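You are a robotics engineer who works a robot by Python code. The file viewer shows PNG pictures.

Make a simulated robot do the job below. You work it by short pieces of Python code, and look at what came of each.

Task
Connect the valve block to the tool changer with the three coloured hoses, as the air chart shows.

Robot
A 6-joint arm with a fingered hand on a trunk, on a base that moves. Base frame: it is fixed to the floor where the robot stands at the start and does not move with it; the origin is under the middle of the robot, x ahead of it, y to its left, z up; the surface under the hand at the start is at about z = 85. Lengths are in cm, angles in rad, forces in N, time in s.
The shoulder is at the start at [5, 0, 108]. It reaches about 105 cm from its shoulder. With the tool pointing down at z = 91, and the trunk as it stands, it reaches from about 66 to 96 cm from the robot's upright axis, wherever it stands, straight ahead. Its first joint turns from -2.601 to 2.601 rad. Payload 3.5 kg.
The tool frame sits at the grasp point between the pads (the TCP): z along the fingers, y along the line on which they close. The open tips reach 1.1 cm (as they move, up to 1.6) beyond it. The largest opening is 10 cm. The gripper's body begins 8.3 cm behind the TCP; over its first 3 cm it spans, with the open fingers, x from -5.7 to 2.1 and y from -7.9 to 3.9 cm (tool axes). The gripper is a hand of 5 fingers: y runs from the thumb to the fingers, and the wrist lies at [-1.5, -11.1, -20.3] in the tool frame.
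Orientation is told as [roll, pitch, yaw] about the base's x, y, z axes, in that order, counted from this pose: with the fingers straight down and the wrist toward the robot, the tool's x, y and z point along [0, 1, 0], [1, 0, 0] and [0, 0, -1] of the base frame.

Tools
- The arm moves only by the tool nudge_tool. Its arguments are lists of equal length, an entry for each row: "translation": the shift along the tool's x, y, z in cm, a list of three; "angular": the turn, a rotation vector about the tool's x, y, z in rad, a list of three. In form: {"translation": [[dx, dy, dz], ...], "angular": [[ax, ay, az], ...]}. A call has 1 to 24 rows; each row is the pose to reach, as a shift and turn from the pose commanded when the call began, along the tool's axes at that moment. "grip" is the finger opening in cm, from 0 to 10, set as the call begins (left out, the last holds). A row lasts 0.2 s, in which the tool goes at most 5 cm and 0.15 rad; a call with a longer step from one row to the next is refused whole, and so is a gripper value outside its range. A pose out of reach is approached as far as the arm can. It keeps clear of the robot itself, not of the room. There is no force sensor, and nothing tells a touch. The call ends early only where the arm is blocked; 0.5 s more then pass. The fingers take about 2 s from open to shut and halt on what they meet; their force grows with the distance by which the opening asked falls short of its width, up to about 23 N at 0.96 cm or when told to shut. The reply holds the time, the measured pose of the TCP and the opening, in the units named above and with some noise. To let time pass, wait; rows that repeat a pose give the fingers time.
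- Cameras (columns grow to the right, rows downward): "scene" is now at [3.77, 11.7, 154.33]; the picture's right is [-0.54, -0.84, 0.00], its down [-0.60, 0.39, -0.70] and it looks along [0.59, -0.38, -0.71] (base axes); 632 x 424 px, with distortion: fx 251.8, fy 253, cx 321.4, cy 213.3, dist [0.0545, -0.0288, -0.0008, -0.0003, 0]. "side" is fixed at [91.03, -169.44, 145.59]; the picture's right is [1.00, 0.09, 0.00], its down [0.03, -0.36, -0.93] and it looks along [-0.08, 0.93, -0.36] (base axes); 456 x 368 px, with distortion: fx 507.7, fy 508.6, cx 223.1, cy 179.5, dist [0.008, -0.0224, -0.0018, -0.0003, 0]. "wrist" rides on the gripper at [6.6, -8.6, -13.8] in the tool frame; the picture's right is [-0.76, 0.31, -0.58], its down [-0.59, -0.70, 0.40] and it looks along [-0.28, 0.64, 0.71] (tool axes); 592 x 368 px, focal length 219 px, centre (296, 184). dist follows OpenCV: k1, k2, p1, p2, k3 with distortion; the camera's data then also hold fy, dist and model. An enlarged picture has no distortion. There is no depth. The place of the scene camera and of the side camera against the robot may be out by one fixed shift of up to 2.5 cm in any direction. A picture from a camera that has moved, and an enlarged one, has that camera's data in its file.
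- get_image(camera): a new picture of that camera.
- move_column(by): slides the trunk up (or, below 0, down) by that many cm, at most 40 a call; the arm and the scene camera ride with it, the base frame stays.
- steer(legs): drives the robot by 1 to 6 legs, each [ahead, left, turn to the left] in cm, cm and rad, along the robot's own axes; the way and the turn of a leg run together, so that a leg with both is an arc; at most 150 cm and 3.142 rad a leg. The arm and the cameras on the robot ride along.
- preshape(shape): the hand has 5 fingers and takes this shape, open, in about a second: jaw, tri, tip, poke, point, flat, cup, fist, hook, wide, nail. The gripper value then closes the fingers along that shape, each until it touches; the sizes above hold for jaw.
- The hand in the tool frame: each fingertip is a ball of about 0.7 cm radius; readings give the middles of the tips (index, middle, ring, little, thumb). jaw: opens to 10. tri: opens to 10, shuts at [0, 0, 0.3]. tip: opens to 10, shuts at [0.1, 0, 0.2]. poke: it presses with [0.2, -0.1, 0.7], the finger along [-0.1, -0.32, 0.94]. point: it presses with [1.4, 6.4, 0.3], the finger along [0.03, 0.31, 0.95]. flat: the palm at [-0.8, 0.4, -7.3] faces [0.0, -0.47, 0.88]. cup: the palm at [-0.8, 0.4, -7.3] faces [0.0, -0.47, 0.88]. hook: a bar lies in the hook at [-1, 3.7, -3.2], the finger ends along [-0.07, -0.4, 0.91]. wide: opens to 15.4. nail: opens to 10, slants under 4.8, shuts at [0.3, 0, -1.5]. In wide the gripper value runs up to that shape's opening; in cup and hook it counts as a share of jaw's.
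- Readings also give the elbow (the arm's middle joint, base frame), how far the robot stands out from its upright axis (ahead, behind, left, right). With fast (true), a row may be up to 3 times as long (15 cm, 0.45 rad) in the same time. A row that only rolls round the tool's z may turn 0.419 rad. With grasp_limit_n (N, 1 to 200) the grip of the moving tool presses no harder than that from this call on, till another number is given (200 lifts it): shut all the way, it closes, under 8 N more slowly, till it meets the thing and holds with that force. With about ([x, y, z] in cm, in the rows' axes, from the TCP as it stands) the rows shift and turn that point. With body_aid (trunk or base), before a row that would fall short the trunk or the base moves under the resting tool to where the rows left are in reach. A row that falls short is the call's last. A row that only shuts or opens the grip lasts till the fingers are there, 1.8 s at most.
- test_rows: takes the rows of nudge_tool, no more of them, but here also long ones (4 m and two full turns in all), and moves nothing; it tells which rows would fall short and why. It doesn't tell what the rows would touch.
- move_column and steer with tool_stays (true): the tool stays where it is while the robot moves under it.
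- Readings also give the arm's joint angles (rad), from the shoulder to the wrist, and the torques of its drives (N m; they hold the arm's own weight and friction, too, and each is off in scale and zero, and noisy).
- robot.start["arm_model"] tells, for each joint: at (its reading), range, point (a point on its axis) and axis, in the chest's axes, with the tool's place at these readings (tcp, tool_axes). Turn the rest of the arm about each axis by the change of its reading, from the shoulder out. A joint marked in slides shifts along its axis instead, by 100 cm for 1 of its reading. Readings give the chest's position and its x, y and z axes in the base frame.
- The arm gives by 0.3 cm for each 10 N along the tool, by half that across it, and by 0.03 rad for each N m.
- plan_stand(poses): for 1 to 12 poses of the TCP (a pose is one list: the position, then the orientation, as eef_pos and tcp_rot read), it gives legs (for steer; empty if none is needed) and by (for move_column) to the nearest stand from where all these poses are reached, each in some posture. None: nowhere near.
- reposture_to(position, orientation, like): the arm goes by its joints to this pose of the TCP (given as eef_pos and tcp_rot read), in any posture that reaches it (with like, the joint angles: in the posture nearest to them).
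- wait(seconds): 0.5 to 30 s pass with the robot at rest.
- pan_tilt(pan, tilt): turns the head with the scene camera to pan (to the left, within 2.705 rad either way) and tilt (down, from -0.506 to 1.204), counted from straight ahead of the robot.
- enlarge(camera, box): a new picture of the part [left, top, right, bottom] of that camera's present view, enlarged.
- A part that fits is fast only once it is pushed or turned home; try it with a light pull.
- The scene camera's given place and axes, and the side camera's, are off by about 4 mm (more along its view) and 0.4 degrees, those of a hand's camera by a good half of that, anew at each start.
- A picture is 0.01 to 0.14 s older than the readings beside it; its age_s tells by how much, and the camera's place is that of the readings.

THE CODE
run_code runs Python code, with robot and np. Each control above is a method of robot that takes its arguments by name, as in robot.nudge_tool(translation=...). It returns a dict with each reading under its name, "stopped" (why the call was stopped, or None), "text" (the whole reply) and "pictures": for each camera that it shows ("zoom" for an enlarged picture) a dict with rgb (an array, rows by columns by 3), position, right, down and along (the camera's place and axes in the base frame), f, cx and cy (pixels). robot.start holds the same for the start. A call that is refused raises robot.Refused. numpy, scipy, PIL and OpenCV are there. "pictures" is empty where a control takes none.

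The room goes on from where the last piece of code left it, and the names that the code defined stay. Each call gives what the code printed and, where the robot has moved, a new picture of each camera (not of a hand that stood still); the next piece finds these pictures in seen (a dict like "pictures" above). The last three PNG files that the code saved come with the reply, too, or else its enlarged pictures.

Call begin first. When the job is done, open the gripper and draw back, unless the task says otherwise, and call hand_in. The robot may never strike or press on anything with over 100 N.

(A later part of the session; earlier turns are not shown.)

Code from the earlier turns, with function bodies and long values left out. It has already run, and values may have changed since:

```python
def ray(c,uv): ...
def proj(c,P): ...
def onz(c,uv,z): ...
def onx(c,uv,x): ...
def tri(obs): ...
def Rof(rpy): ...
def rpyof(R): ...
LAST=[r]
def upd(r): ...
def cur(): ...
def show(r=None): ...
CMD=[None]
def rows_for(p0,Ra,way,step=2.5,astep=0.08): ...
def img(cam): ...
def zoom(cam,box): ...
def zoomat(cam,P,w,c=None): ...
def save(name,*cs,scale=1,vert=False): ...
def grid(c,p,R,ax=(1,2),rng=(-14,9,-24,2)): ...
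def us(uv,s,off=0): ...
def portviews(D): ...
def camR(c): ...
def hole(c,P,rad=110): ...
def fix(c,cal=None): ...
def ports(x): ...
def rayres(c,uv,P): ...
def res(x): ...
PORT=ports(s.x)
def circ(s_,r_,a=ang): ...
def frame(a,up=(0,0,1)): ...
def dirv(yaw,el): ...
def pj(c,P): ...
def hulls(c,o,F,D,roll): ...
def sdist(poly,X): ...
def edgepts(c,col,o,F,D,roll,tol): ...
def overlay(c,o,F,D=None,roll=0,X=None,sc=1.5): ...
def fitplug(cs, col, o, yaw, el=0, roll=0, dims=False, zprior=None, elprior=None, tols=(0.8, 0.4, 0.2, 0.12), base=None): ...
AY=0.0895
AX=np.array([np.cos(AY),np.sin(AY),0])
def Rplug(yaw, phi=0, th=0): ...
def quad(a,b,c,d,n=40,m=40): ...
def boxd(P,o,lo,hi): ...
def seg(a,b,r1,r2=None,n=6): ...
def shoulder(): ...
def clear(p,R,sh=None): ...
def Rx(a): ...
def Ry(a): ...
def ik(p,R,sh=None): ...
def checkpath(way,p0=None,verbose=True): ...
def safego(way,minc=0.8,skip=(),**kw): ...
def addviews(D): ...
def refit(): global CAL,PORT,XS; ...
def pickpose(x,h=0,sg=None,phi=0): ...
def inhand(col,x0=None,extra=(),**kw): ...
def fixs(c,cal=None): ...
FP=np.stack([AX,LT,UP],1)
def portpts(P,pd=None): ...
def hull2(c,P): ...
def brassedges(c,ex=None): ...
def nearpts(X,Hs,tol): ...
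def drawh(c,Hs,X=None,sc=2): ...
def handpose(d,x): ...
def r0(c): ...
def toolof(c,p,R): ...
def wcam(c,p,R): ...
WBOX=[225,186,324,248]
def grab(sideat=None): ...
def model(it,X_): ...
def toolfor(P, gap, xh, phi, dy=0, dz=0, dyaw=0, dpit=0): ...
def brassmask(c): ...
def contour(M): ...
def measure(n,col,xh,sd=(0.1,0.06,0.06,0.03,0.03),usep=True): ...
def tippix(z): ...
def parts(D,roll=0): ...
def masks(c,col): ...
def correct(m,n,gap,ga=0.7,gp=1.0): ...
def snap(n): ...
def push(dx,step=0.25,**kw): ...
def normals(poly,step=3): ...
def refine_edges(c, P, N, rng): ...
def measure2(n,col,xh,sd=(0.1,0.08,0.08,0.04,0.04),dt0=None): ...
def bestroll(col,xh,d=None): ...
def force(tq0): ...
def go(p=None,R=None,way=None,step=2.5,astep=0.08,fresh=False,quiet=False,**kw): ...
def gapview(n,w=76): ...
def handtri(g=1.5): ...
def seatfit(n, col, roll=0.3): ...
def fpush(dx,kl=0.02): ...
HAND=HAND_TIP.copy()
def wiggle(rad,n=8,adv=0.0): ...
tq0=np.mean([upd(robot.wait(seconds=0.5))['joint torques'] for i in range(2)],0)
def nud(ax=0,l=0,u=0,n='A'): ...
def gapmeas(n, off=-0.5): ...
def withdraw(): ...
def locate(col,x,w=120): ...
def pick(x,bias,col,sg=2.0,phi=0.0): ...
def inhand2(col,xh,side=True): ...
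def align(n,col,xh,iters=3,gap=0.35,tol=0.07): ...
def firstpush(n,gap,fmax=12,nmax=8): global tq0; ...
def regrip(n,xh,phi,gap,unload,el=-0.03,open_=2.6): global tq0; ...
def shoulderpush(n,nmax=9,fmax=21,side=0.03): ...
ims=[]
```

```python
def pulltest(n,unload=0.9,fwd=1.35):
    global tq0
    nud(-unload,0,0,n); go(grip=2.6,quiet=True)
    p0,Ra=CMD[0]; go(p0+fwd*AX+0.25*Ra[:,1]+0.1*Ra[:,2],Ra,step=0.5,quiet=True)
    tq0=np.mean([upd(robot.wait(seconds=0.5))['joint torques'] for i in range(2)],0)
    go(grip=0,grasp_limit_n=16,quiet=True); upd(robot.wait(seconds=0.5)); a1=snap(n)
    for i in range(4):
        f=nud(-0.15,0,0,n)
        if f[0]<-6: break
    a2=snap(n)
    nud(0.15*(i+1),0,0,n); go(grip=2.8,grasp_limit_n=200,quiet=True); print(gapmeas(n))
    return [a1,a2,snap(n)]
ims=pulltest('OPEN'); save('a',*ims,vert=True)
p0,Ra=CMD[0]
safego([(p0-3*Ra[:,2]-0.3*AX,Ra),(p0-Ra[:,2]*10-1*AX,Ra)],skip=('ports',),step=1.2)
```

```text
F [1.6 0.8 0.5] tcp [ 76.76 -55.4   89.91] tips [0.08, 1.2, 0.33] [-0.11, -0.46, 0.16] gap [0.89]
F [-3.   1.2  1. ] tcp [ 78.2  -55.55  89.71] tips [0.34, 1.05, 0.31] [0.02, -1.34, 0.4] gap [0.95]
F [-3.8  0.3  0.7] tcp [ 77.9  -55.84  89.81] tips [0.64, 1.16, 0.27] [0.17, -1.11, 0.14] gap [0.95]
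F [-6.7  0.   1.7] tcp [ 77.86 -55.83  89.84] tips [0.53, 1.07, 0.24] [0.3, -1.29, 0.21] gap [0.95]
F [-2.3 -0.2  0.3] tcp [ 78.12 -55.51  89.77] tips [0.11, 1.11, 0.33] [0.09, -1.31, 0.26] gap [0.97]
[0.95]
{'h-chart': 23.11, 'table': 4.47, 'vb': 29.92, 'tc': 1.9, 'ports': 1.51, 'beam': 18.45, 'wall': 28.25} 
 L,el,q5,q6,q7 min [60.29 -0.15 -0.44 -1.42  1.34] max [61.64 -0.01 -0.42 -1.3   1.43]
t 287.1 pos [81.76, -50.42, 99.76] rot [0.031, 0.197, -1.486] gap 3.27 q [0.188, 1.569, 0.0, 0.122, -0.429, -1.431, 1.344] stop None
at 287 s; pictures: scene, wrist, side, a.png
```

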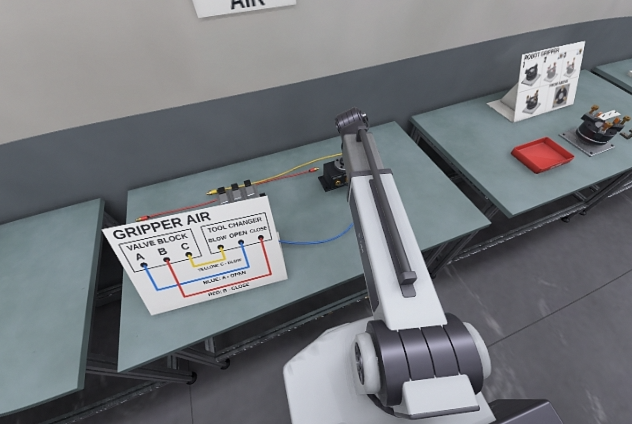

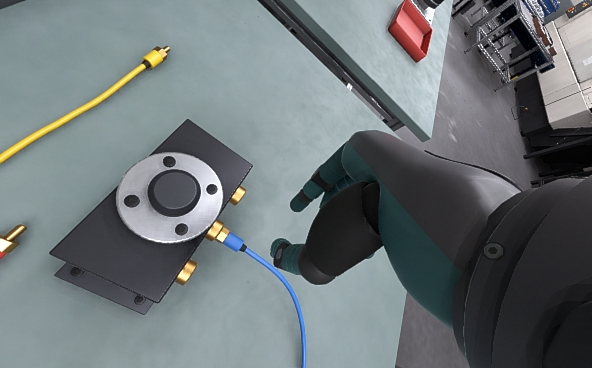

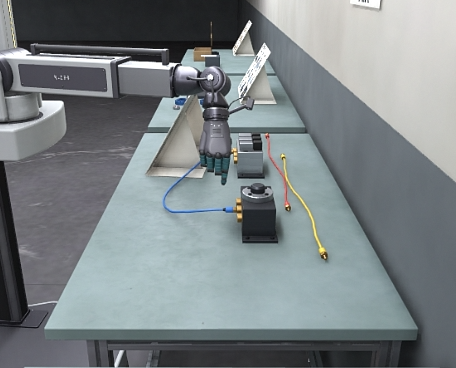

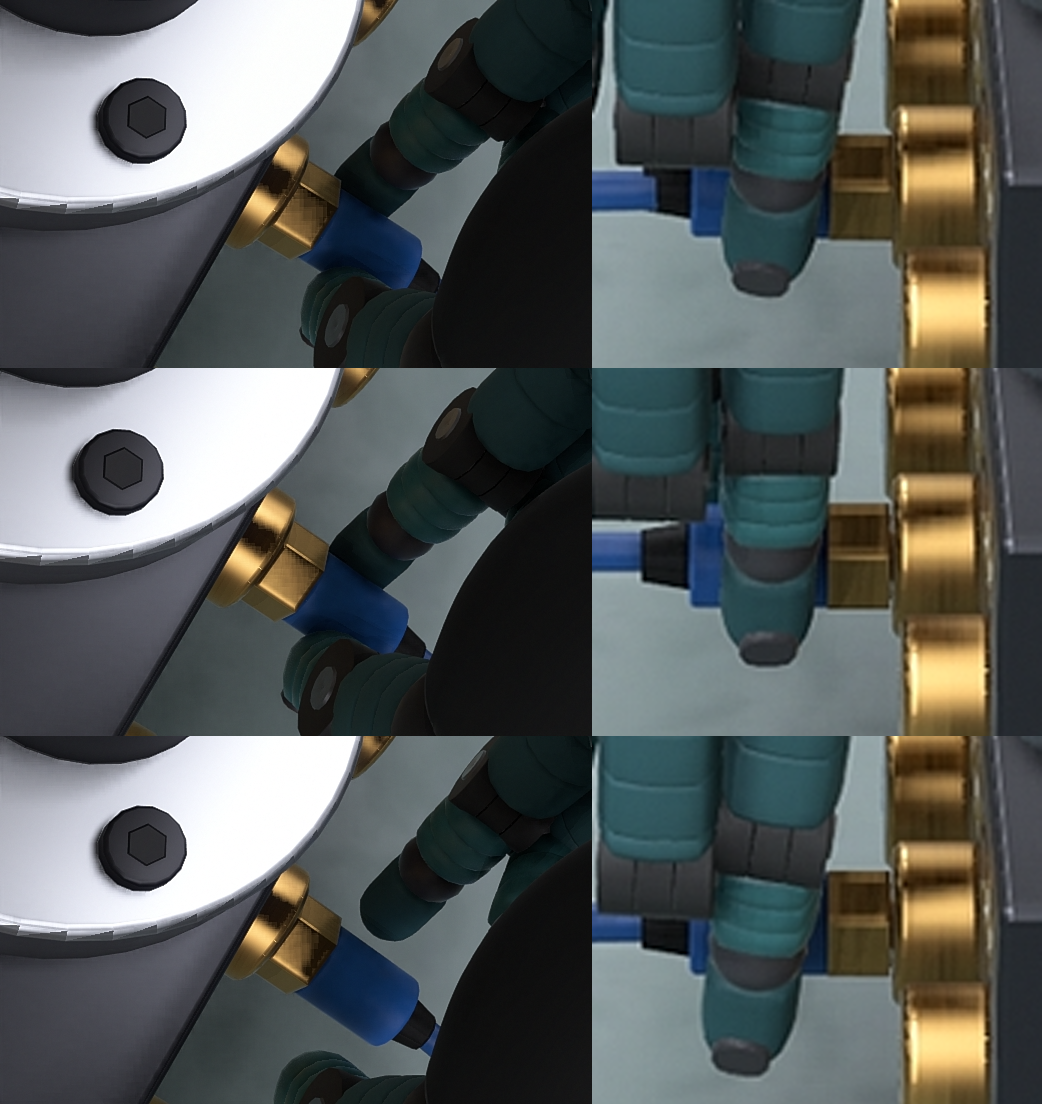

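```python
pb=p0-1.55*AX-0.2*Ra[:,1]-0.05*Ra[:,2]
safego([(pb-3*Ra[:,2],Ra),(pb,Ra)],skip=('ports',),step=1.2)
tq0=np.mean([upd(robot.wait(seconds=0.5))['joint torques'] for i in range(2)],0)
ims=shoulderpush('OPEN',fmax=19,side=0.02)
nud(-0.9,0,0,'OPEN'); go(grip=2.8,grasp_limit_n=200,quiet=True); print(gapmeas('OPEN'))
save('a',ims[0],ims[-1],snap('OPEN'),vert=True)
p0,Ra=CMD[0]
safego([(p0-3*Ra[:,2]-0.3*AX,Ra),(p0-Ra[:,2]*14-1*AX,Ra)],skip=('ports',),step=1.5)
```

```text
{'h-chart': 22.25, 'table': 3.57, 'vb': 29.46, 'tc': 3.17, 'ports': 2.77, 'beam': 18.36, 'wall': 29.49} 
 L,el,q5,q6,q7 min [59.97 -0.17 -0.44 -1.4   1.35] max [60.33 -0.03 -0.43 -1.29  1.44]
t 289.3 pos [81.23, -48.21, 89.82] rot [0.029, 0.197, -1.486] gap 3.27 q [0.155, 1.405, 0.0, 0.124, -0.449, -1.297, 1.447] stop None
F [ 1.01 -0.07 -0.64] [0.14, 1.25, 0.28] [0.04, -0.69, 0.41]
F [ 2.8 -1.1 -0.3] tcp [ 76.67 -55.36  89.88] tips [0.14, 1.25, 0.28] [-0.01, -0.62, 0.25] gap [0.91]
F [7.6 0.8 1. ] tcp [ 76.75 -55.45  89.85] tips [0.14, 1.25, 0.28] [-0.1, -0.53, 0.31] gap [0.89]
F [ 8.8  0.1 -0.5] tcp [ 76.8  -55.48  89.82] tips [0.14, 1.25, 0.28] [-0.1, -0.53, 0.31] gap [0.89]
F [12.6  1.8  1. ] tcp [ 76.86 -55.4   89.76] tips [0.14, 1.25, 0.28] [-0.1, -0.53, 0.31] gap [0.89]
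F [16.2  2.5 -1.6] tcp [ 76.94 -55.36  89.88] tips [0.14, 1.25, 0.28] [-0.2, -0.45, 0.3] gap [0.89]
F [21.6  0.8  0.3] tcp [ 76.86 -55.46  89.74] tips [0.14, 1.25, 0.28] [-0.2, -0.45, 0.3] gap [0.87]
F [2.2 2.2 0. ] tcp [ 76.74 -55.21  89.85] tips [0.1, 1.25, 0.35] [-0.2, -0.45, 0.3] gap [0.89]
[0.91]
{'h-chart': 22.39, 'table': 4.58, 'vb': 29.97, 'tc': 3.27, 'ports': 2.84, 'beam': 18.49, 'wall': 29.62} 
 L,el,q5,q6,q7 min [59.08 -0.15 -0.44 -1.48  1.3 ] max [60.24  0.06 -0.42 -1.3   1.43]
t 303.2 pos [80.2, -51.14, 103.55] rot [0.03, 0.197, -1.486] gap 2.63 q [0.204, 1.635, 0.0, 0.112, -0.424, -1.484, 1.302] stop None
at 303 s; pictures: scene, wrist, side, a.png
```

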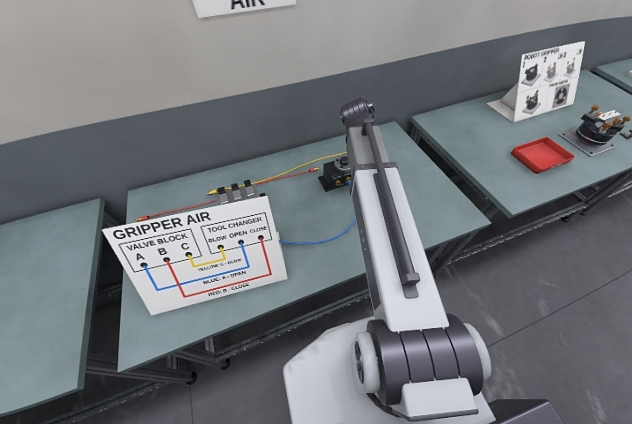

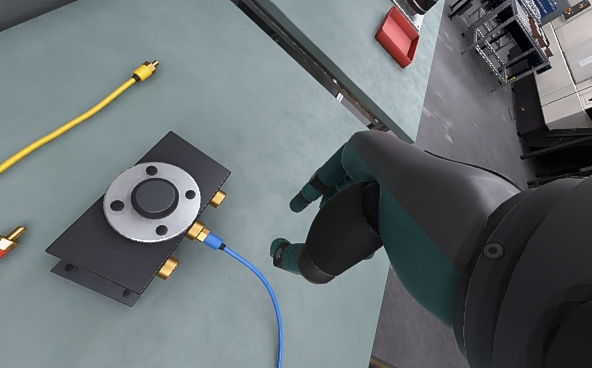

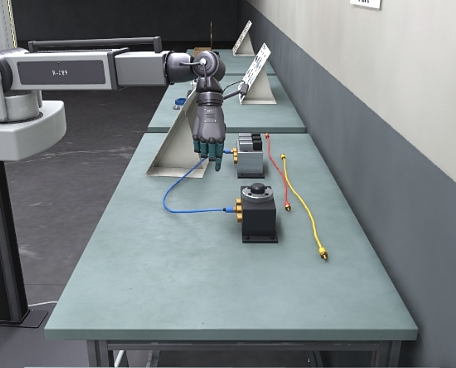

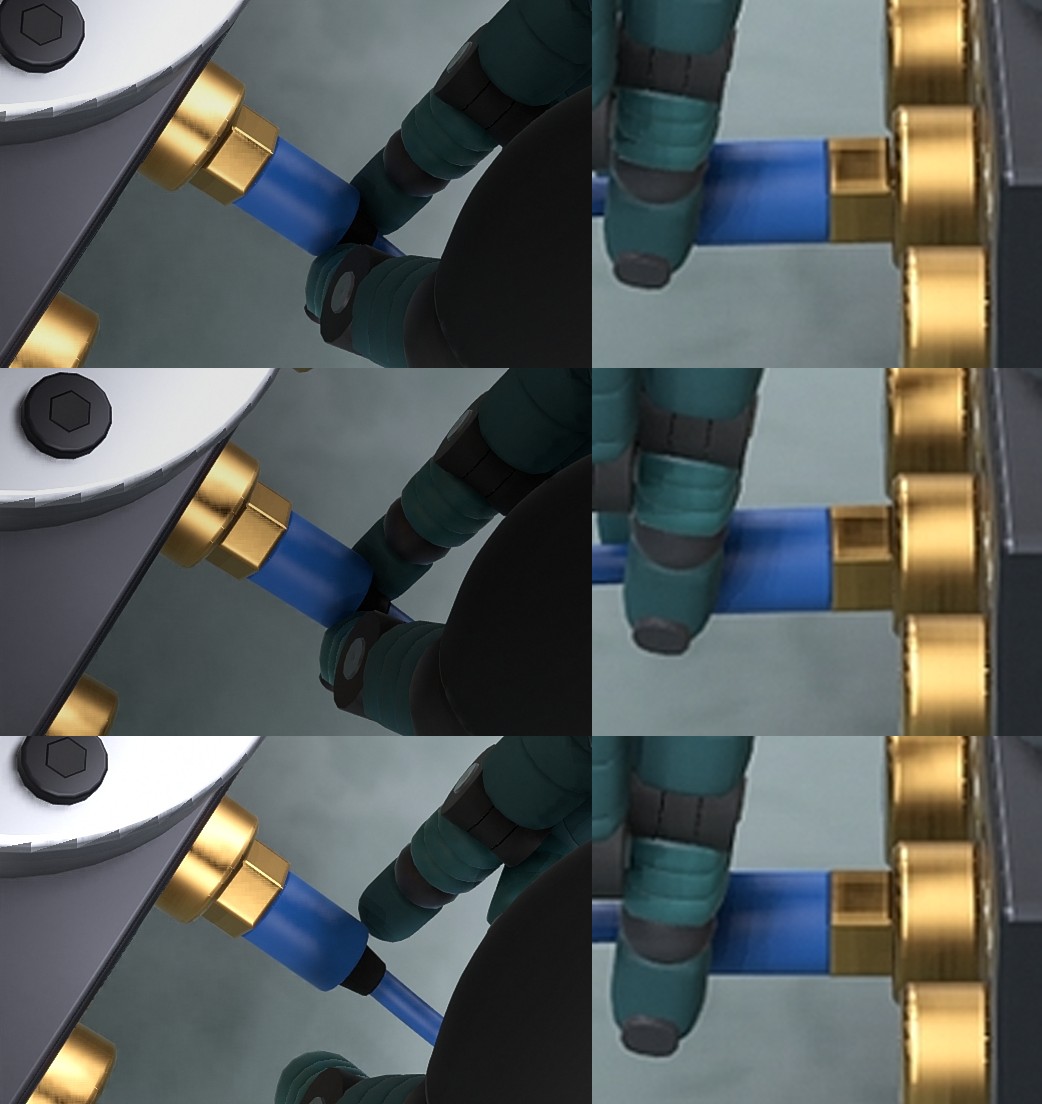

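```python
safego([(np.array([88,-42,106.]),Rplug(0.9,0.1)),(np.array([97,-42,102.]),Rplug(1.6,0))],step=3,astep=0.1)
p,R=cur(); w=img('wrist'); p,R=toolof(w,p,R); wf=wcam(w,p,R)
z=wcam(zoomat('wrist',[98,-35,85.8],140,wf),p,R); save('a',z,scale=1.5)
```

```text
{'h-chart': 23.76, 'table': 16.15, 'vb': 29.4, 'tc': 4.31, 'ports': 9.0, 'beam': 18.04, 'wall': 18.42} 
 L,el,q5,q6,q7 min [59.12  0.01 -0.42 -1.46 -0.24] max [67.16  0.09  0.15 -0.95  1.26]
t 307.5 pos [96.97, -42.14, 102.17] rot [0.0, -0.002, 0.029] gap 2.63 q [0.173, 1.581, 0.0, 0.192, 0.147, -0.948, -0.243] stop None
at 308 s; pictures: scene, wrist, side, a.png
```

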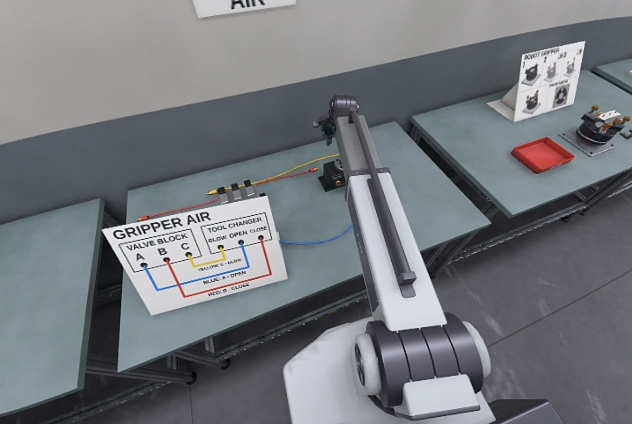

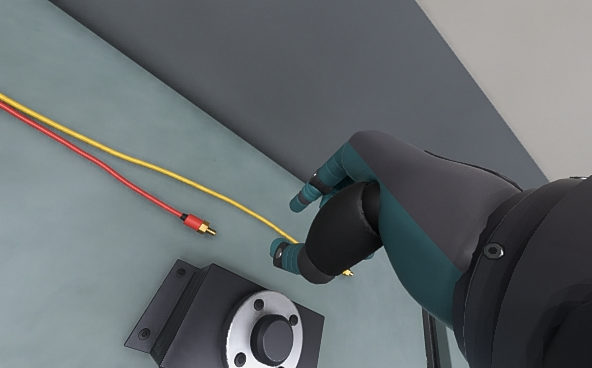

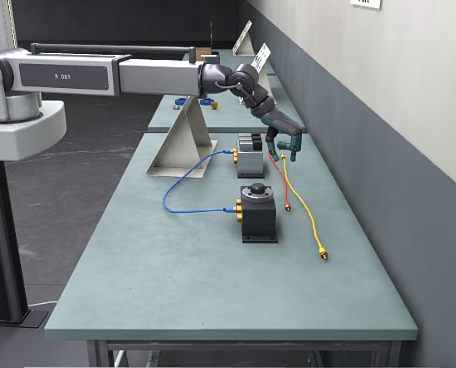

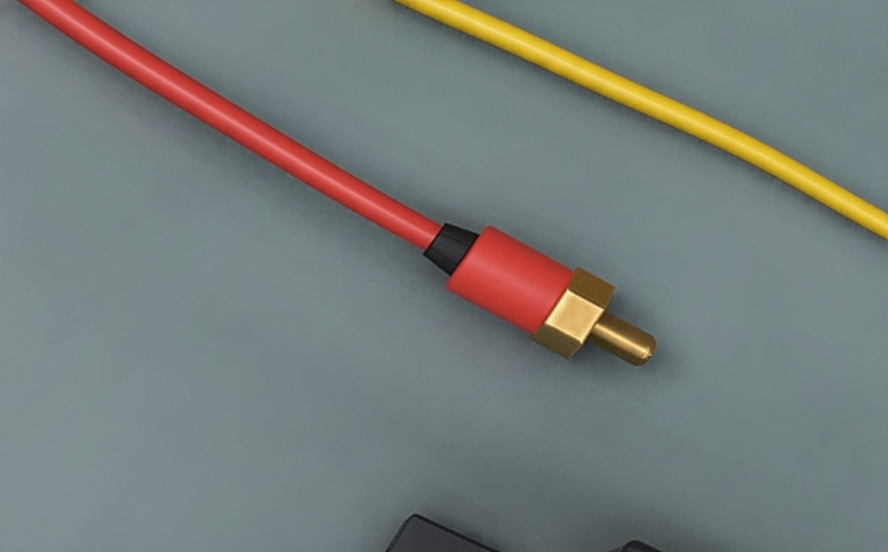

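```python
def fromclicks(z,tip,rear,col,s=1.5):
    a_=onz(z,us(tip,s),85.79); b_=onz(z,us(rear,s),85.79); yw=np.arctan2(*(a_-b_)[[1,0]])
    x,ims=fitplug([z],col,a_-1.4*dirv(yw,0),yw,zprior=(85.79,0.01),elprior=(0,0.02),tols=(0.5,0.3,0.2,0.12))
    return x,ims[0]
xr,im=fromclicks(z,(650,352),(432,238),'red'); save('a',im)
print('yellow near',onz(z,us((700,125),1.5),85.3), 'tc corner',onz(z,us((414,515),1.5),85.8))
bias=p-CMD[0][0]; print(bias)
def pickposeA(x,h=0,sg=1.85):
    R=Rplug(x[3]+np.pi,0,0); return np.array([x[0],x[1],85.78+h])-dirv(x[3],0)*sg-R@[0.03,0,0.36],R
print(clear(*pickposeA(xr)))
```

```text
fit [98.836, -37.966, 85.79, -1.484, -0.002, 0.472] med res cm 0.006 [149]
yellow near [104.31 -37.33  85.3 ] tc corner [ 94.03 -37.42  85.8 ]
[ 0.01 -0.08  0.12]
{'h-chart': 24.42, 'table': 0.29, 'vb': 17.49, 'tc': -0.02, 'ports': 8.72, 'beam': 15.38, 'wall': 16.17, 'L': 69.97, 'q6': 0.72}
at 308 s; pictures: a.png
```

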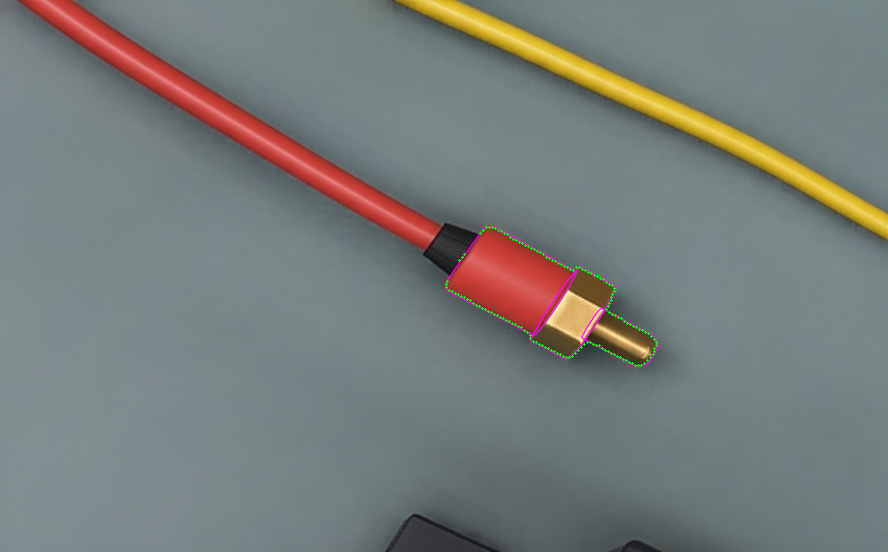

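```python
def pickposeA(x,h=0,sg=1.85,th=0.0):
    R=Rplug(x[3]+np.pi,0,th); return np.array([x[0],x[1],85.82+h])-dirv(x[3],0)*sg-R@[0.03,0,0.33],R
pp,Rp=pickposeA(xr,th=0.25); print(clear(pp,Rp)); pp=pp-bias
safego([(pp+[0,3,10],Rp),(pp+[0,0.5,3],Rp)],grip=2.8,step=2)
safego([(pp+[0,0,1.2],Rp),(pp,Rp)],skip=('table',),step=0.8)
a0=zoom('wrist',[235,170,375,270])
go(grip=0,grasp_limit_n=6,quiet=True); upd(robot.wait(seconds=0.7))
go(grip=0,grasp_limit_n=200,quiet=True); upd(robot.wait(seconds=0.5)); print(LAST[0]['fingertips'],LAST[0]['finger_gap'])
safego([(pp+[0,0.5,2],Rp),(pp+[-1,3,6],Rp)],skip=('table',),step=1.2)
save('a',a0,zoom('wrist',[235,170,375,270]),zoomat('side',cur()[0],90))
```

```text
{'h-chart': 20.95, 'table': 0.31, 'vb': 13.48, 'tc': 2.18, 'ports': 9.0, 'beam': 12.23, 'wall': 16.16, 'L': 69.34, 'q6': 0.68}
{'h-chart': 19.08, 'table': 3.18, 'vb': 14.1, 'tc': 3.47, 'ports': 9.0, 'beam': 10.85, 'wall': 15.9} 
 L,el,q5,q6,q7 min [67.01 -0.19 -0.22 -0.93 -0.22] max [68.74 -0.    0.11 -0.72 -0.04]
t 310.0 pos [98.68, -35.64, 89.27] rot [-0.249, 0.0, 0.087] gap 2.63 q [0.012, 1.389, 0.0, 0.206, -0.211, -0.728, -0.068] stop None
{'h-chart': 20.44, 'table': 0.18, 'vb': 13.37, 'tc': 2.15, 'ports': 9.0, 'beam': 12.07, 'wall': 16.14} 
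 L,el,q5,q6,q7 min [68.91 -0.23 -0.22 -0.71 -0.07] max [69.36 -0.2  -0.21 -0.68 -0.06]
t 311.4 pos [98.62, -36.02, 86.24] rot [-0.249, 0.0, 0.087] gap 2.65 q [0.017, 1.346, 0.0, 0.213, -0.216, -0.684, -0.061] stop None
[[0.07, 1.48, 0.25], [-0.77, -1.68, -4.95], [-2.28, -1.96, -5.56], [-3.12, -1.66, -6.19], [-0.07, -1.02, 0.21]] 1.11
{'h-chart': 17.78, 'table': 1.18, 'vb': 13.04, 'tc': 2.76, 'ports': 9.0, 'beam': 10.56, 'wall': 16.12} 
 L,el,q5,q6,q7 min [67.32 -0.22 -0.24 -0.77 -0.06] max [69.16 -0.15 -0.22 -0.69 -0.02]
t 316.6 pos [97.6, -33.04, 92.15] rot [-0.249, 0.0, 0.087] gap 1.12 q [-0.028, 1.429, 0.0, 0.194, -0.237, -0.775, -0.023] stop None
at 317 s; pictures: scene, wrist, side, a.png
```

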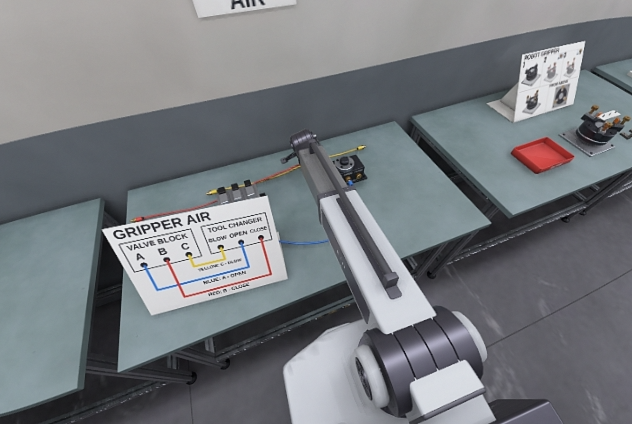

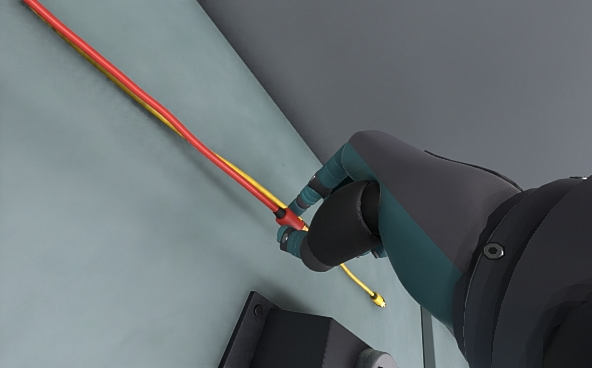

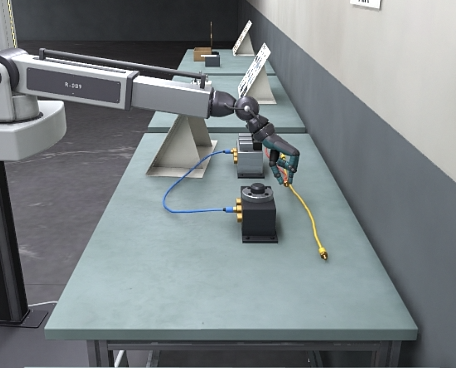

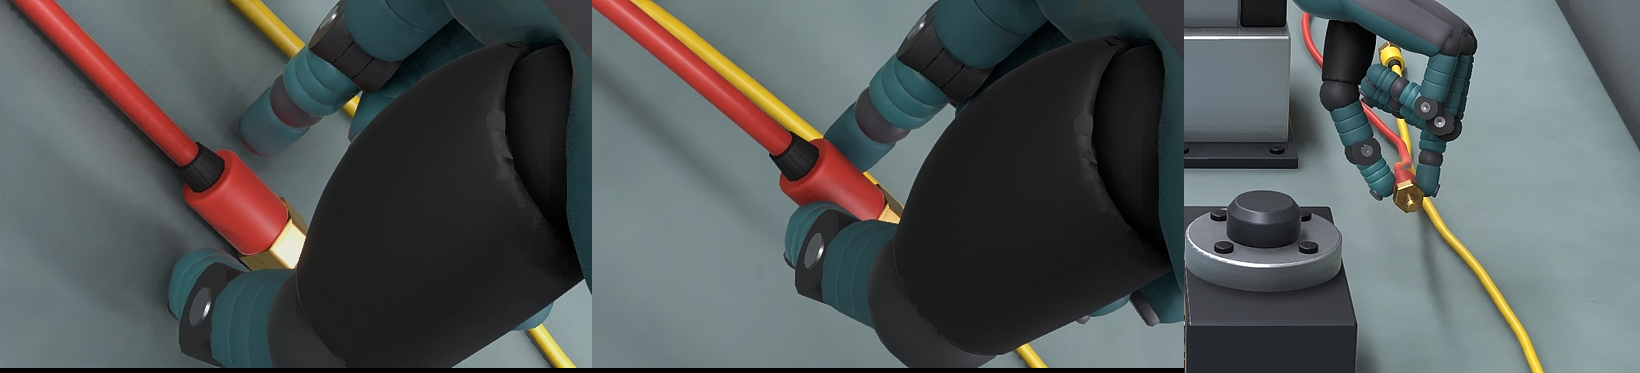

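```python
safego([(np.array([91,-30,98.]),Rplug(1.2,0.15,0.2)),(np.array([80,-38,98.]),Rplug(1.0,0.45,0.15)),(np.array([72,-55,97.]),Rplug(1.1,0.45,0.15))],step=1.5)
print(LAST[0]['finger_gap'],LAST[0]['joint torques'])
save('a',zoom('side',[190,120,330,233]),zoom('scene',[190,150,370,270]))
```

```text
{'h-chart': 15.05, 'table': 6.87, 'vb': 12.9, 'tc': 2.82, 'ports': 7.19, 'beam': 8.26, 'wall': 17.57} 
 L,el,q5,q6,q7 min [55.79 -0.13 -0.4  -1.45  0.03] max [66.86 -0.01 -0.14 -0.81  0.5 ]
t 323.7 pos [71.87, -55.06, 97.25] rot [-0.149, 0.45, -0.471] gap 1.0 q [0.38, 1.545, 0.0, 0.079, -0.141, -1.358, 0.035] stop None
1.0 [2.2, 17.23, -0.2, -0.7, -0.54, 0.43, 0.0]
at 324 s; pictures: scene, wrist, side, a.png
```

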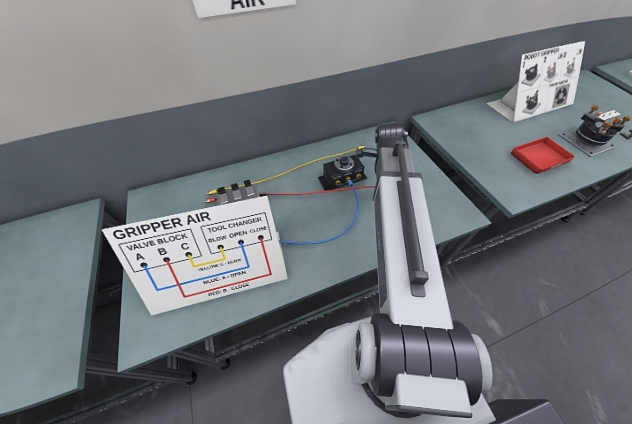

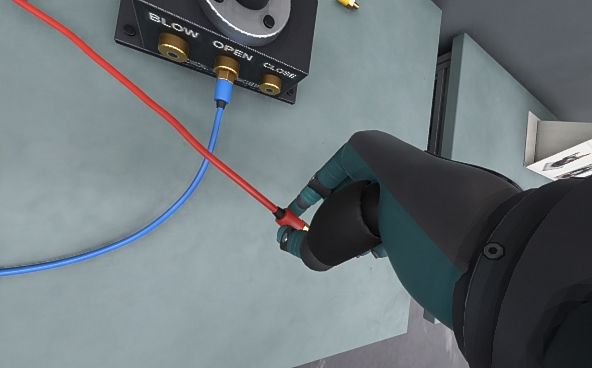

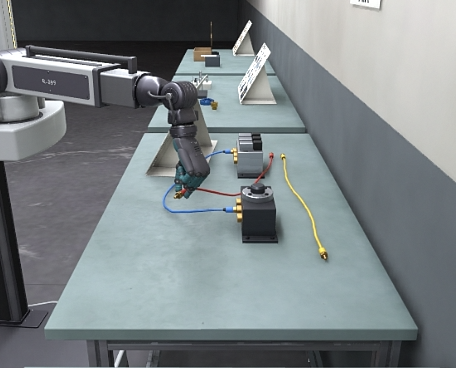

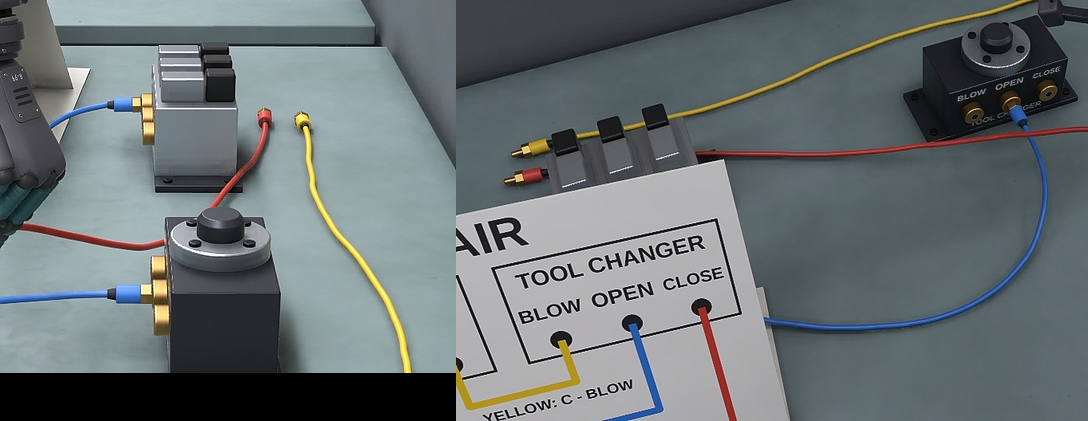

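```python
tq0=LAST[0]['joint torques']; ims=[]
for P_,R_ in [([68.5,-67,96.],Rplug(1.2,0.4,0.2)),([67,-73,95.],Rplug(1.2,0.35,0.2)),([65.5,-78,94.],Rplug(1.2,0.3,0.22)),([64,-83,92.],Rplug(1.25,0.2,0.25))]:
    safego([(np.array(P_),R_)],step=1.2,quiet=True); f=force(tq0); print(f,LAST[0]['finger_gap']); tq0=LAST[0]['joint torques']
    ims.append(zoom('side',[215,135,315,216]))
    if abs(f[1])>3.5: break
save('a',*ims)
```

```text
{'h-chart': 29.06, 'table': 9.61, 'vb': 38.75, 'tc': 10.18, 'ports': 9.0, 'beam': 29.05, 'wall': 42.04} 
 L,el,q5,q6,q7 min [55.89 -0.05 -0.14 -1.34 -0.29] max [56.87 -0.03 -0.11 -1.24  0.  ]
[-0.29  0.45  1.29] 1.0
{'h-chart': 39.37, 'table': 8.68, 'vb': 48.88, 'tc': 18.08, 'ports': 9.0, 'beam': 35.22, 'wall': 46.61} 
 L,el,q5,q6,q7 min [57.06 -0.07 -0.1  -1.23 -0.39] max [58.14 -0.05 -0.06 -1.17 -0.31]
[-0.65 -0.68 -0.21] 1.0
{'h-chart': 45.07, 'table': 7.75, 'vb': 54.28, 'tc': 23.06, 'ports': 9.0, 'beam': 37.55, 'wall': 48.97} 
 L,el,q5,q6,q7 min [58.36 -0.09 -0.06 -1.15 -0.49] max [59.19 -0.07 -0.03 -1.09 -0.42]
[0.02 1.37 0.92] 1.32
{'h-chart': 49.5, 'table': 5.9, 'vb': 58.59, 'tc': 27.14, 'ports': 9.0, 'beam': 38.93, 'wall': 51.19} 
 L,el,q5,q6,q7 min [59.18 -0.13 -0.01 -1.05 -0.66] max [59.69 -0.1   0.07 -0.94 -0.53]
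[-0.85  1.18  1.33] 1.32
at 332 s; pictures: scene, wrist, side, a.png
```

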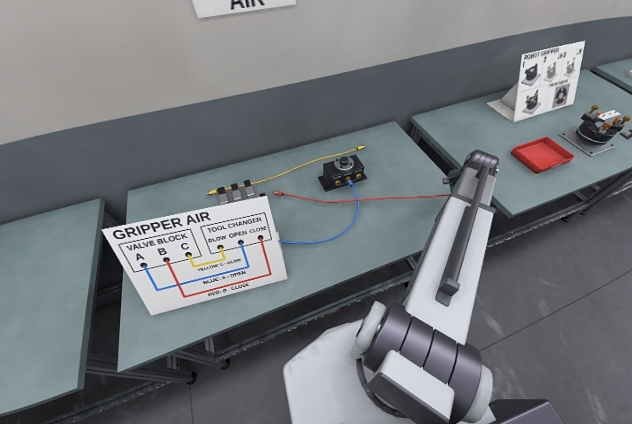

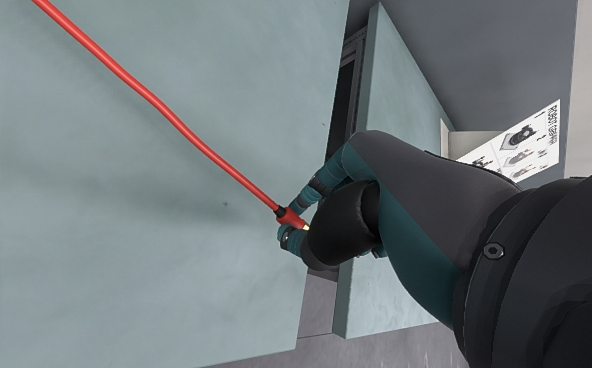

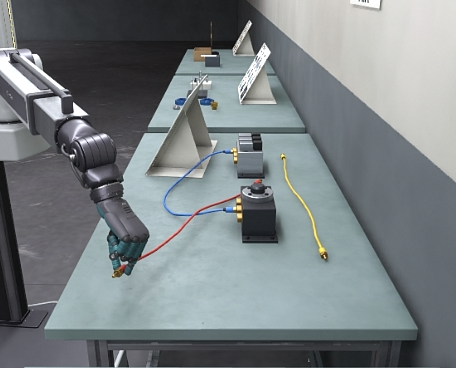

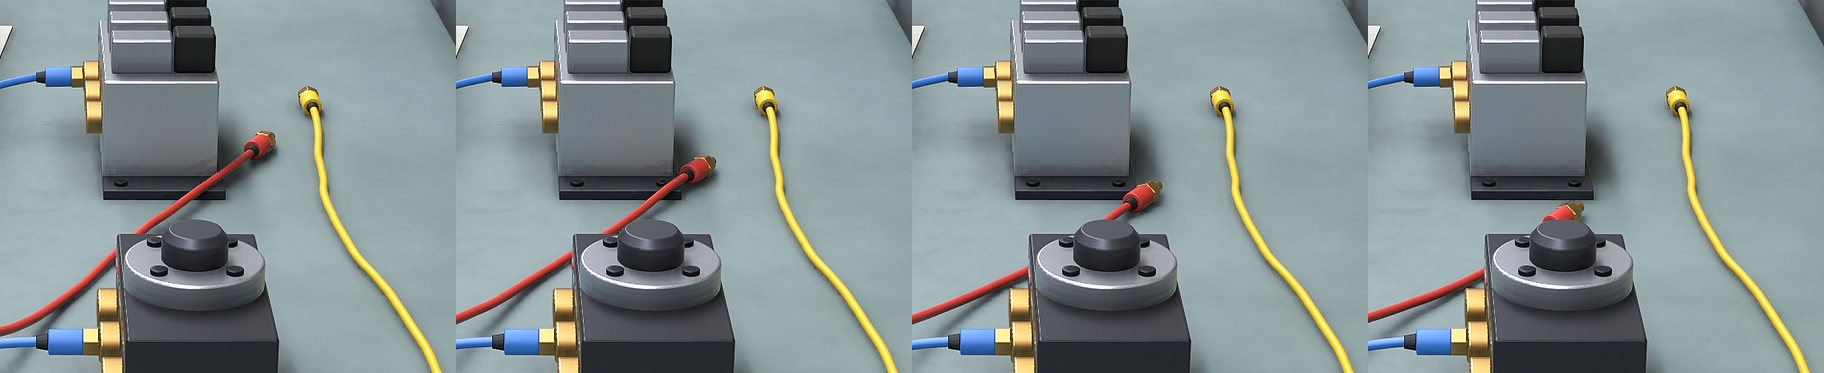

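```python
def laydown(xy,R_):
    P_=np.array([xy[0],xy[1],86.25])-np.r_[0,0,(cur()[0]-CMD[0][0])[2]]
    safego([(P_+[0,0,1.5],R_),(P_,R_)],skip=('table',),step=1.0)
    go(grip=2.8,quiet=True)
    safego([(P_+[0,0,3],R_),(P_+[2,2,14],R_)],skip=('table',),step=2)
laydown([63.5,-84],Rplug(1.25,0,0.25))
safego([(np.array([80,-60,106.]),Rplug(1.3,0.1,0)),(np.array([90,-45,106.]),Rplug(1.3,0,0))],step=3)
r=upd(robot.steer(legs=[[3.5,-37,0]],tool_stays=True)); CMD[0]=None
print(r['stopped'],r['robot x, y, heading'],r['chest position']); show()
upd(robot.pan_tilt(pan=0.45,tilt=0.95))
xr=np.array([90.5,-20.5,85.79,1.15,0,0.3])
pp,Rp=pickpose(xr,5,2.0)
safego([(pp+[0,-6,4],Rp),(pp,Rp)],step=2,grip=3.0)
p,R=cur(); z=zoomat('wrist',xr[:3],150); p,R=toolof(z,p,R); z=wcam(z,p,R); save('a',z,scale=1.5)
```

```text
{'h-chart': 52.78, 'table': 0.43, 'vb': 60.9, 'tc': 30.24, 'ports': 9.0, 'beam': 39.73, 'wall': 53.47} 
 L,el,q5,q6,q7 min [57.76 -0.27  0.11 -0.88 -0.84] max [59.07 -0.16  0.29 -0.66 -0.69]
t 333.4 pos [63.42, -84.14, 86.4] rot [-0.249, 0.005, -0.32] gap 1.32 q [0.918, 1.306, 0.0, 0.103, 0.283, -0.661, -0.843] stop None
{'h-chart': 51.36, 'table': 1.93, 'vb': 61.21, 'tc': 31.0, 'ports': 9.0, 'beam': 39.91, 'wall': 52.64} 
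 L,el,q5,q6,q7 min [55.8  -0.24  0.19 -0.88 -0.83] max [57.77 -0.03  0.28 -0.68 -0.69]
t 337.2 pos [65.28, -81.96, 100.45] rot [-0.249, 0.005, -0.32] gap 2.67 q [0.869, 1.55, 0.0, 0.079, 0.183, -0.888, -0.696] stop None
{'h-chart': 24.21, 'table': 14.76, 'vb': 32.5, 'tc': 7.94, 'ports': 9.0, 'beam': 21.66, 'wall': 25.64} 
 L,el,q5,q6,q7 min [55.37 -0.02 -0.06 -1.13 -0.66] max [60.32  0.1   0.18 -0.9   0.11]
t 341.4 pos [90.07, -44.79, 106.04] rot [-0.001, -0.002, -0.273] gap 2.67 q [0.182, 1.646, 0.0, 0.124, -0.07, -1.002, 0.113] stop None
None [18.44, -69.51, 0.01] [18.33, -69.3, 121.66]
t 349.3 pos [90.13, -44.62, 106.04] rot [-0.003, -0.003, -0.275] gap 2.67 q [-0.438, 1.644, 0.0, 0.136, -0.447, -1.164, 0.794] stop None
{'h-chart': 5.83, 'table': 5.26, 'vb': 7.16, 'tc': 4.47, 'ports': 9.0, 'beam': 5.91, 'wall': 24.02} 
 L,el,q5,q6,q7 min [62.17 -0.14 -0.62 -1.2   0.83] max [75.16  0.06 -0.46 -1.16  1.32]
t 354.7 pos [89.59, -22.37, 91.41] rot [0.02, 0.002, -0.42] gap 2.74 q [-0.728, 1.436, 0.0, 0.269, -0.62, -1.199, 1.321] stop None
at 355 s; pictures: scene, wrist, side, a.png
```

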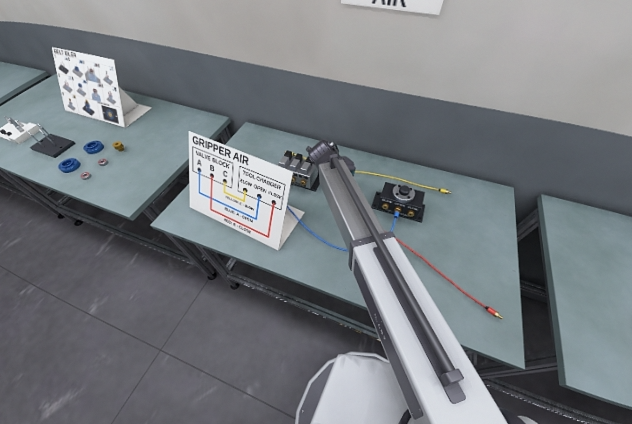

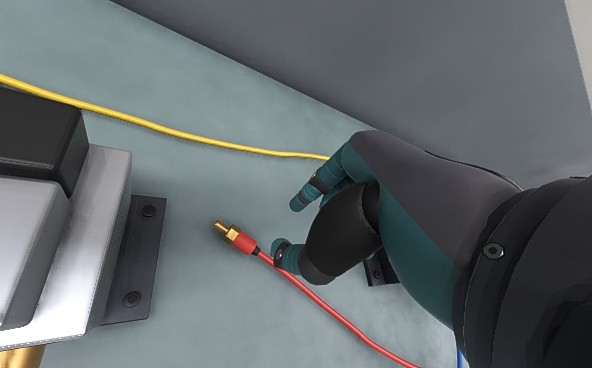

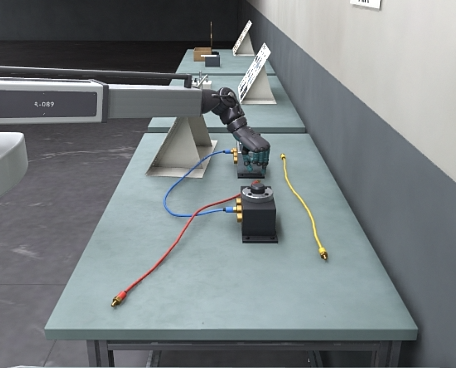

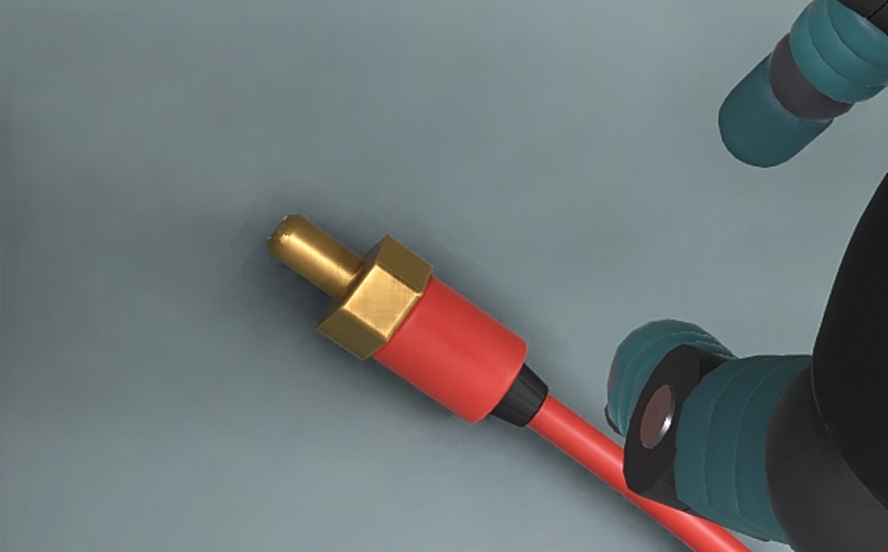

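```python
xr,im=fromclicks(z,(278,232),(538,410),'red'); bias=p-CMD[0][0]; print(bias)
pp,Rp=pickpose(xr,3,2.0); safego([(pp-bias,Rp)],step=1.5)
xr2,im,bias2=locate('red',xr); print(bias2)
bias=(bias+bias2)/2
pp,Rp=pick((xr+xr2)/2,bias-[0,0,0.1],'red',sg=2.05)
a0=zoom('wrist',WBOX)
safego([(pp+[0,-0.5,2],Rp),(pp+[-1,-2,7],Rp),(np.array([81,-27,97.]),Rplug(0.7,0.2)),(np.array([77,-28,95.]),Rplug(AY,0.3))],skip=('table',),step=1.5)
xh,im=inhand2('red',np.array([2.1,0,-0.35,0,0,0.38])); save('a',im); save('b',a0)
```

```text
fit [89.995, -18.862, 85.79, 1.094, 0.0, -0.514] med res cm 0.005 [191]
[-0.07 -0.01  0.23]
{'h-chart': 5.13, 'table': 3.03, 'vb': 4.72, 'tc': 13.13, 'ports': 8.47, 'beam': 4.13, 'wall': 24.23} 
 L,el,q5,q6,q7 min [75.8  -0.17 -0.64 -1.22  1.37] max [76.62 -0.15 -0.63 -1.2   1.41]
t 355.6 pos [89.17, -20.62, 89.1] rot [0.018, 0.0, -0.483] gap 2.74 q [-0.754, 1.41, 0.0, 0.286, -0.641, -1.229, 1.41] stop None
fit [89.972, -18.846, 85.79, 1.091, 0.001, -0.266] med res cm 0.004 [217]
[ 0.02 -0.02  0.22]
{'h-chart': 5.4, 'table': 0.08, 'vb': 1.78, 'tc': 12.22, 'ports': 7.68, 'beam': 4.09, 'wall': 24.51} 
 L,el,q5,q6,q7 min [76.81 -0.2  -0.65 -1.2   1.43] max [77.1  -0.18 -0.65 -1.19  1.44]
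t 356.8 pos [89.02, -20.74, 86.13] rot [0.018, 0.001, -0.48] gap 2.74 q [-0.756, 1.374, 0.0, 0.291, -0.649, -1.199, 1.435] stop None
[[0.06, 1.29, 0.28], [-0.73, -1.46, -4.83], [-2.32, -1.9, -5.35], [-3.15, -1.76, -6.21], [-0.17, -0.97, 0.28]] 1.02
{'h-chart': 4.54, 'table': 1.08, 'vb': 2.79, 'tc': 10.87, 'ports': 8.1, 'beam': 4.25, 'wall': 24.54} 
 L,el,q5,q6,q7 min [69.02 -0.19 -0.65 -1.71  1.37] max [76.73 -0.04 -0.28 -1.2   2.19]
t 365.0 pos [76.93, -28.23, 95.1] rot [0.002, 0.301, -1.475] gap 0.92 q [-0.719, 1.515, 0.0, 0.209, -0.279, -1.716, 2.187] stop None
inhand [2.004, -0.261, -0.559, 0.046, 0.011, 0.751] side shift [-0.05  0.01  0.04] 115 72
at 365 s; pictures: scene, wrist, side, a.png, b.png
```

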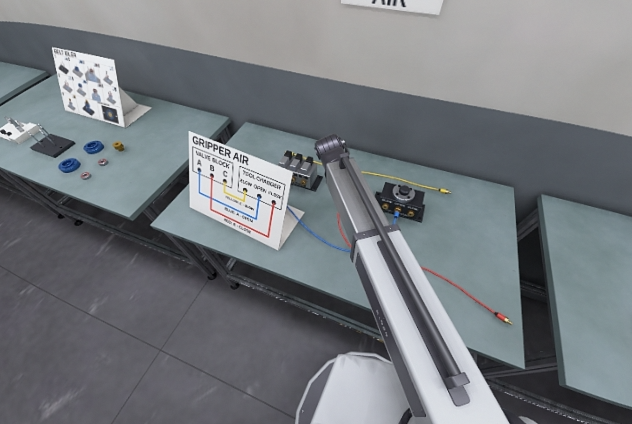

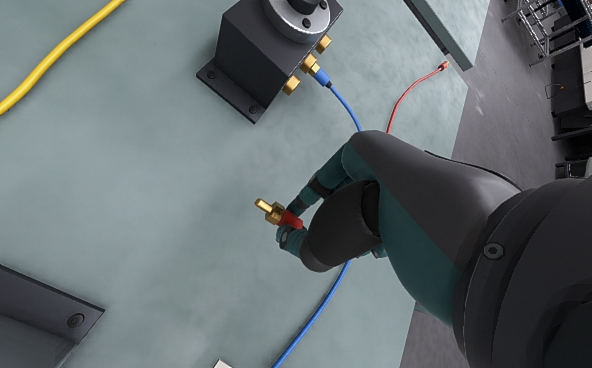

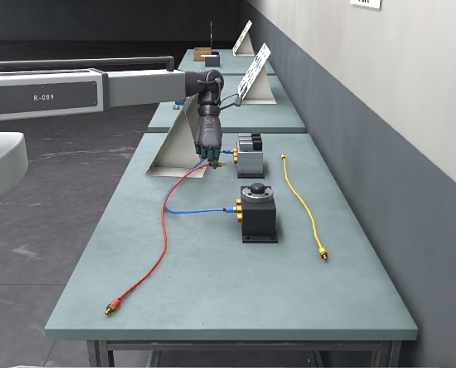

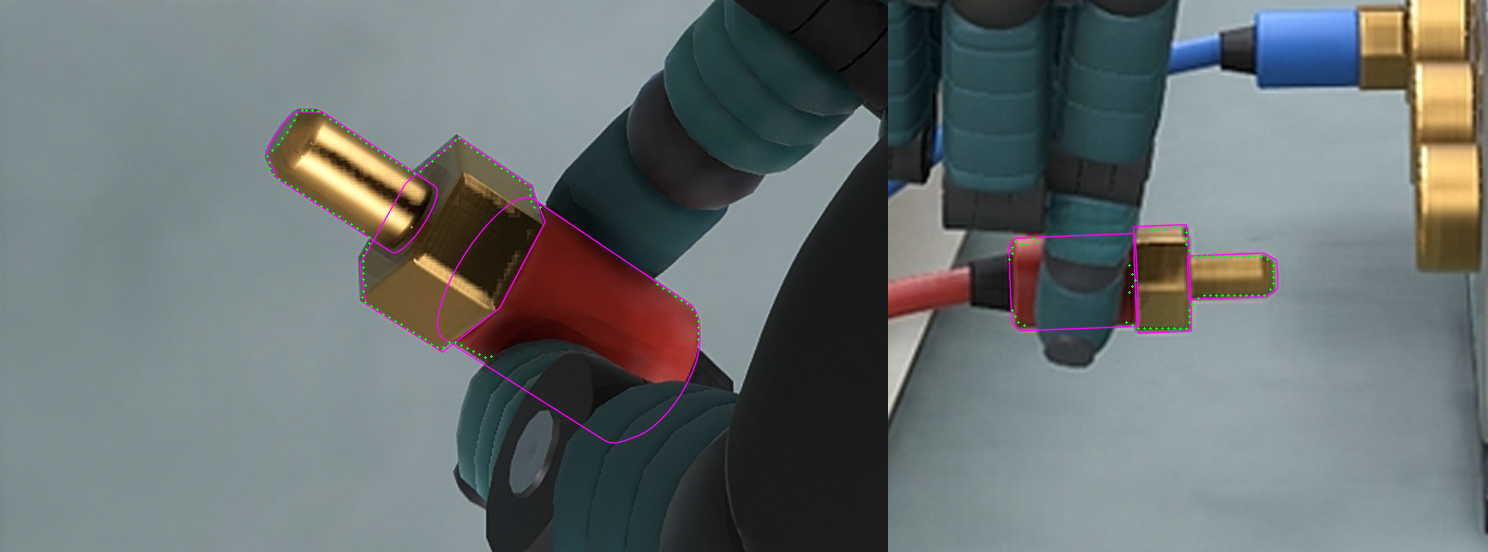

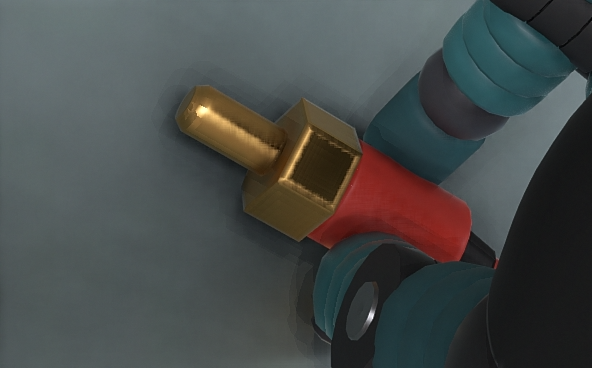

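```python
PLUGGED=['A','OPEN']
def plugclear(p,R):
    C=p+HAND[:,:3]@R.T; r=HAND[:,3]; out={}
    for n in PLUGGED:
        a=(C-PORT[n])@AX; rad=np.linalg.norm((C-PORT[n])-np.outer(a,AX),axis=1)
        out[n]=round(float((np.hypot(np.maximum(np.maximum(-3.6-a,a),0),np.maximum(rad-0.87,0))-r).min()),2)
    return out
PH=np.radians(64)
t=toolfor(PORT['B'],0.7,xh,PH); print(clear(*t),plugclear(*t))
B2=FP@np.array([0.05,0.05,-0.35])
def tb(*a,**k):
    t=toolfor(*a,**k); return t[0]+B2,t[1]
safego([tb(PORT['C'],0.9,xh,PH,dy=-12,dz=4),tb(PORT['C'],0.8,xh,PH,dy=-2,dz=2.5),tb(PORT['B'],0.8,xh,PH,dz=1.5),tb(PORT['B'],0.65,xh,PH)],step=1.3)
upd(robot.wait(seconds=0.5))
m=measure2('B','red',xh); save('a',m['im'],scale=1.2)
```

```text
{'h-chart': 3.32, 'table': 2.85, 'vb': 3.06, 'tc': 22.0, 'ports': 2.3, 'beam': 4.36, 'wall': 29.14, 'L': 74.96, 'q6': 1.16} {'A': 2.96, 'OPEN': 29.46}
{'h-chart': 3.29, 'table': 2.5, 'vb': 2.96, 'tc': 10.62, 'ports': 2.18, 'beam': 4.29, 'wall': 29.04} 
 L,el,q5,q6,q7 min [65.41 -0.18 -0.23 -1.68  1.95] max [75.13 -0.06  0.46 -1.15  2.19]
t 371.4 pos [76.9, -5.3, 90.02] rot [-0.104, 1.114, -1.579] gap 0.95 q [-0.749, 1.401, 0.0, 0.271, 0.429, -1.162, 2.126] stop None
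B tip(ax,left,up) [-0.88 -0.06 -0.07] axis left,up [0.003, -0.027] | dtool [-0.21 -0.07  0.01] inhand [2.07, -0.297, -0.569, 0.021, 0.001, 0.757] 116 49 77
 fine: tip [-0.89 -0.03 -0.1 ] axis [0.011, -0.043] | dtool [-0.22 -0.06  0.02] inhand [2.071, -0.31, -0.589, 0.01, -0.013, 0.761, -0.076, -0.879] 53 35 68
at 372 s; pictures: scene, wrist, side, a.png
```

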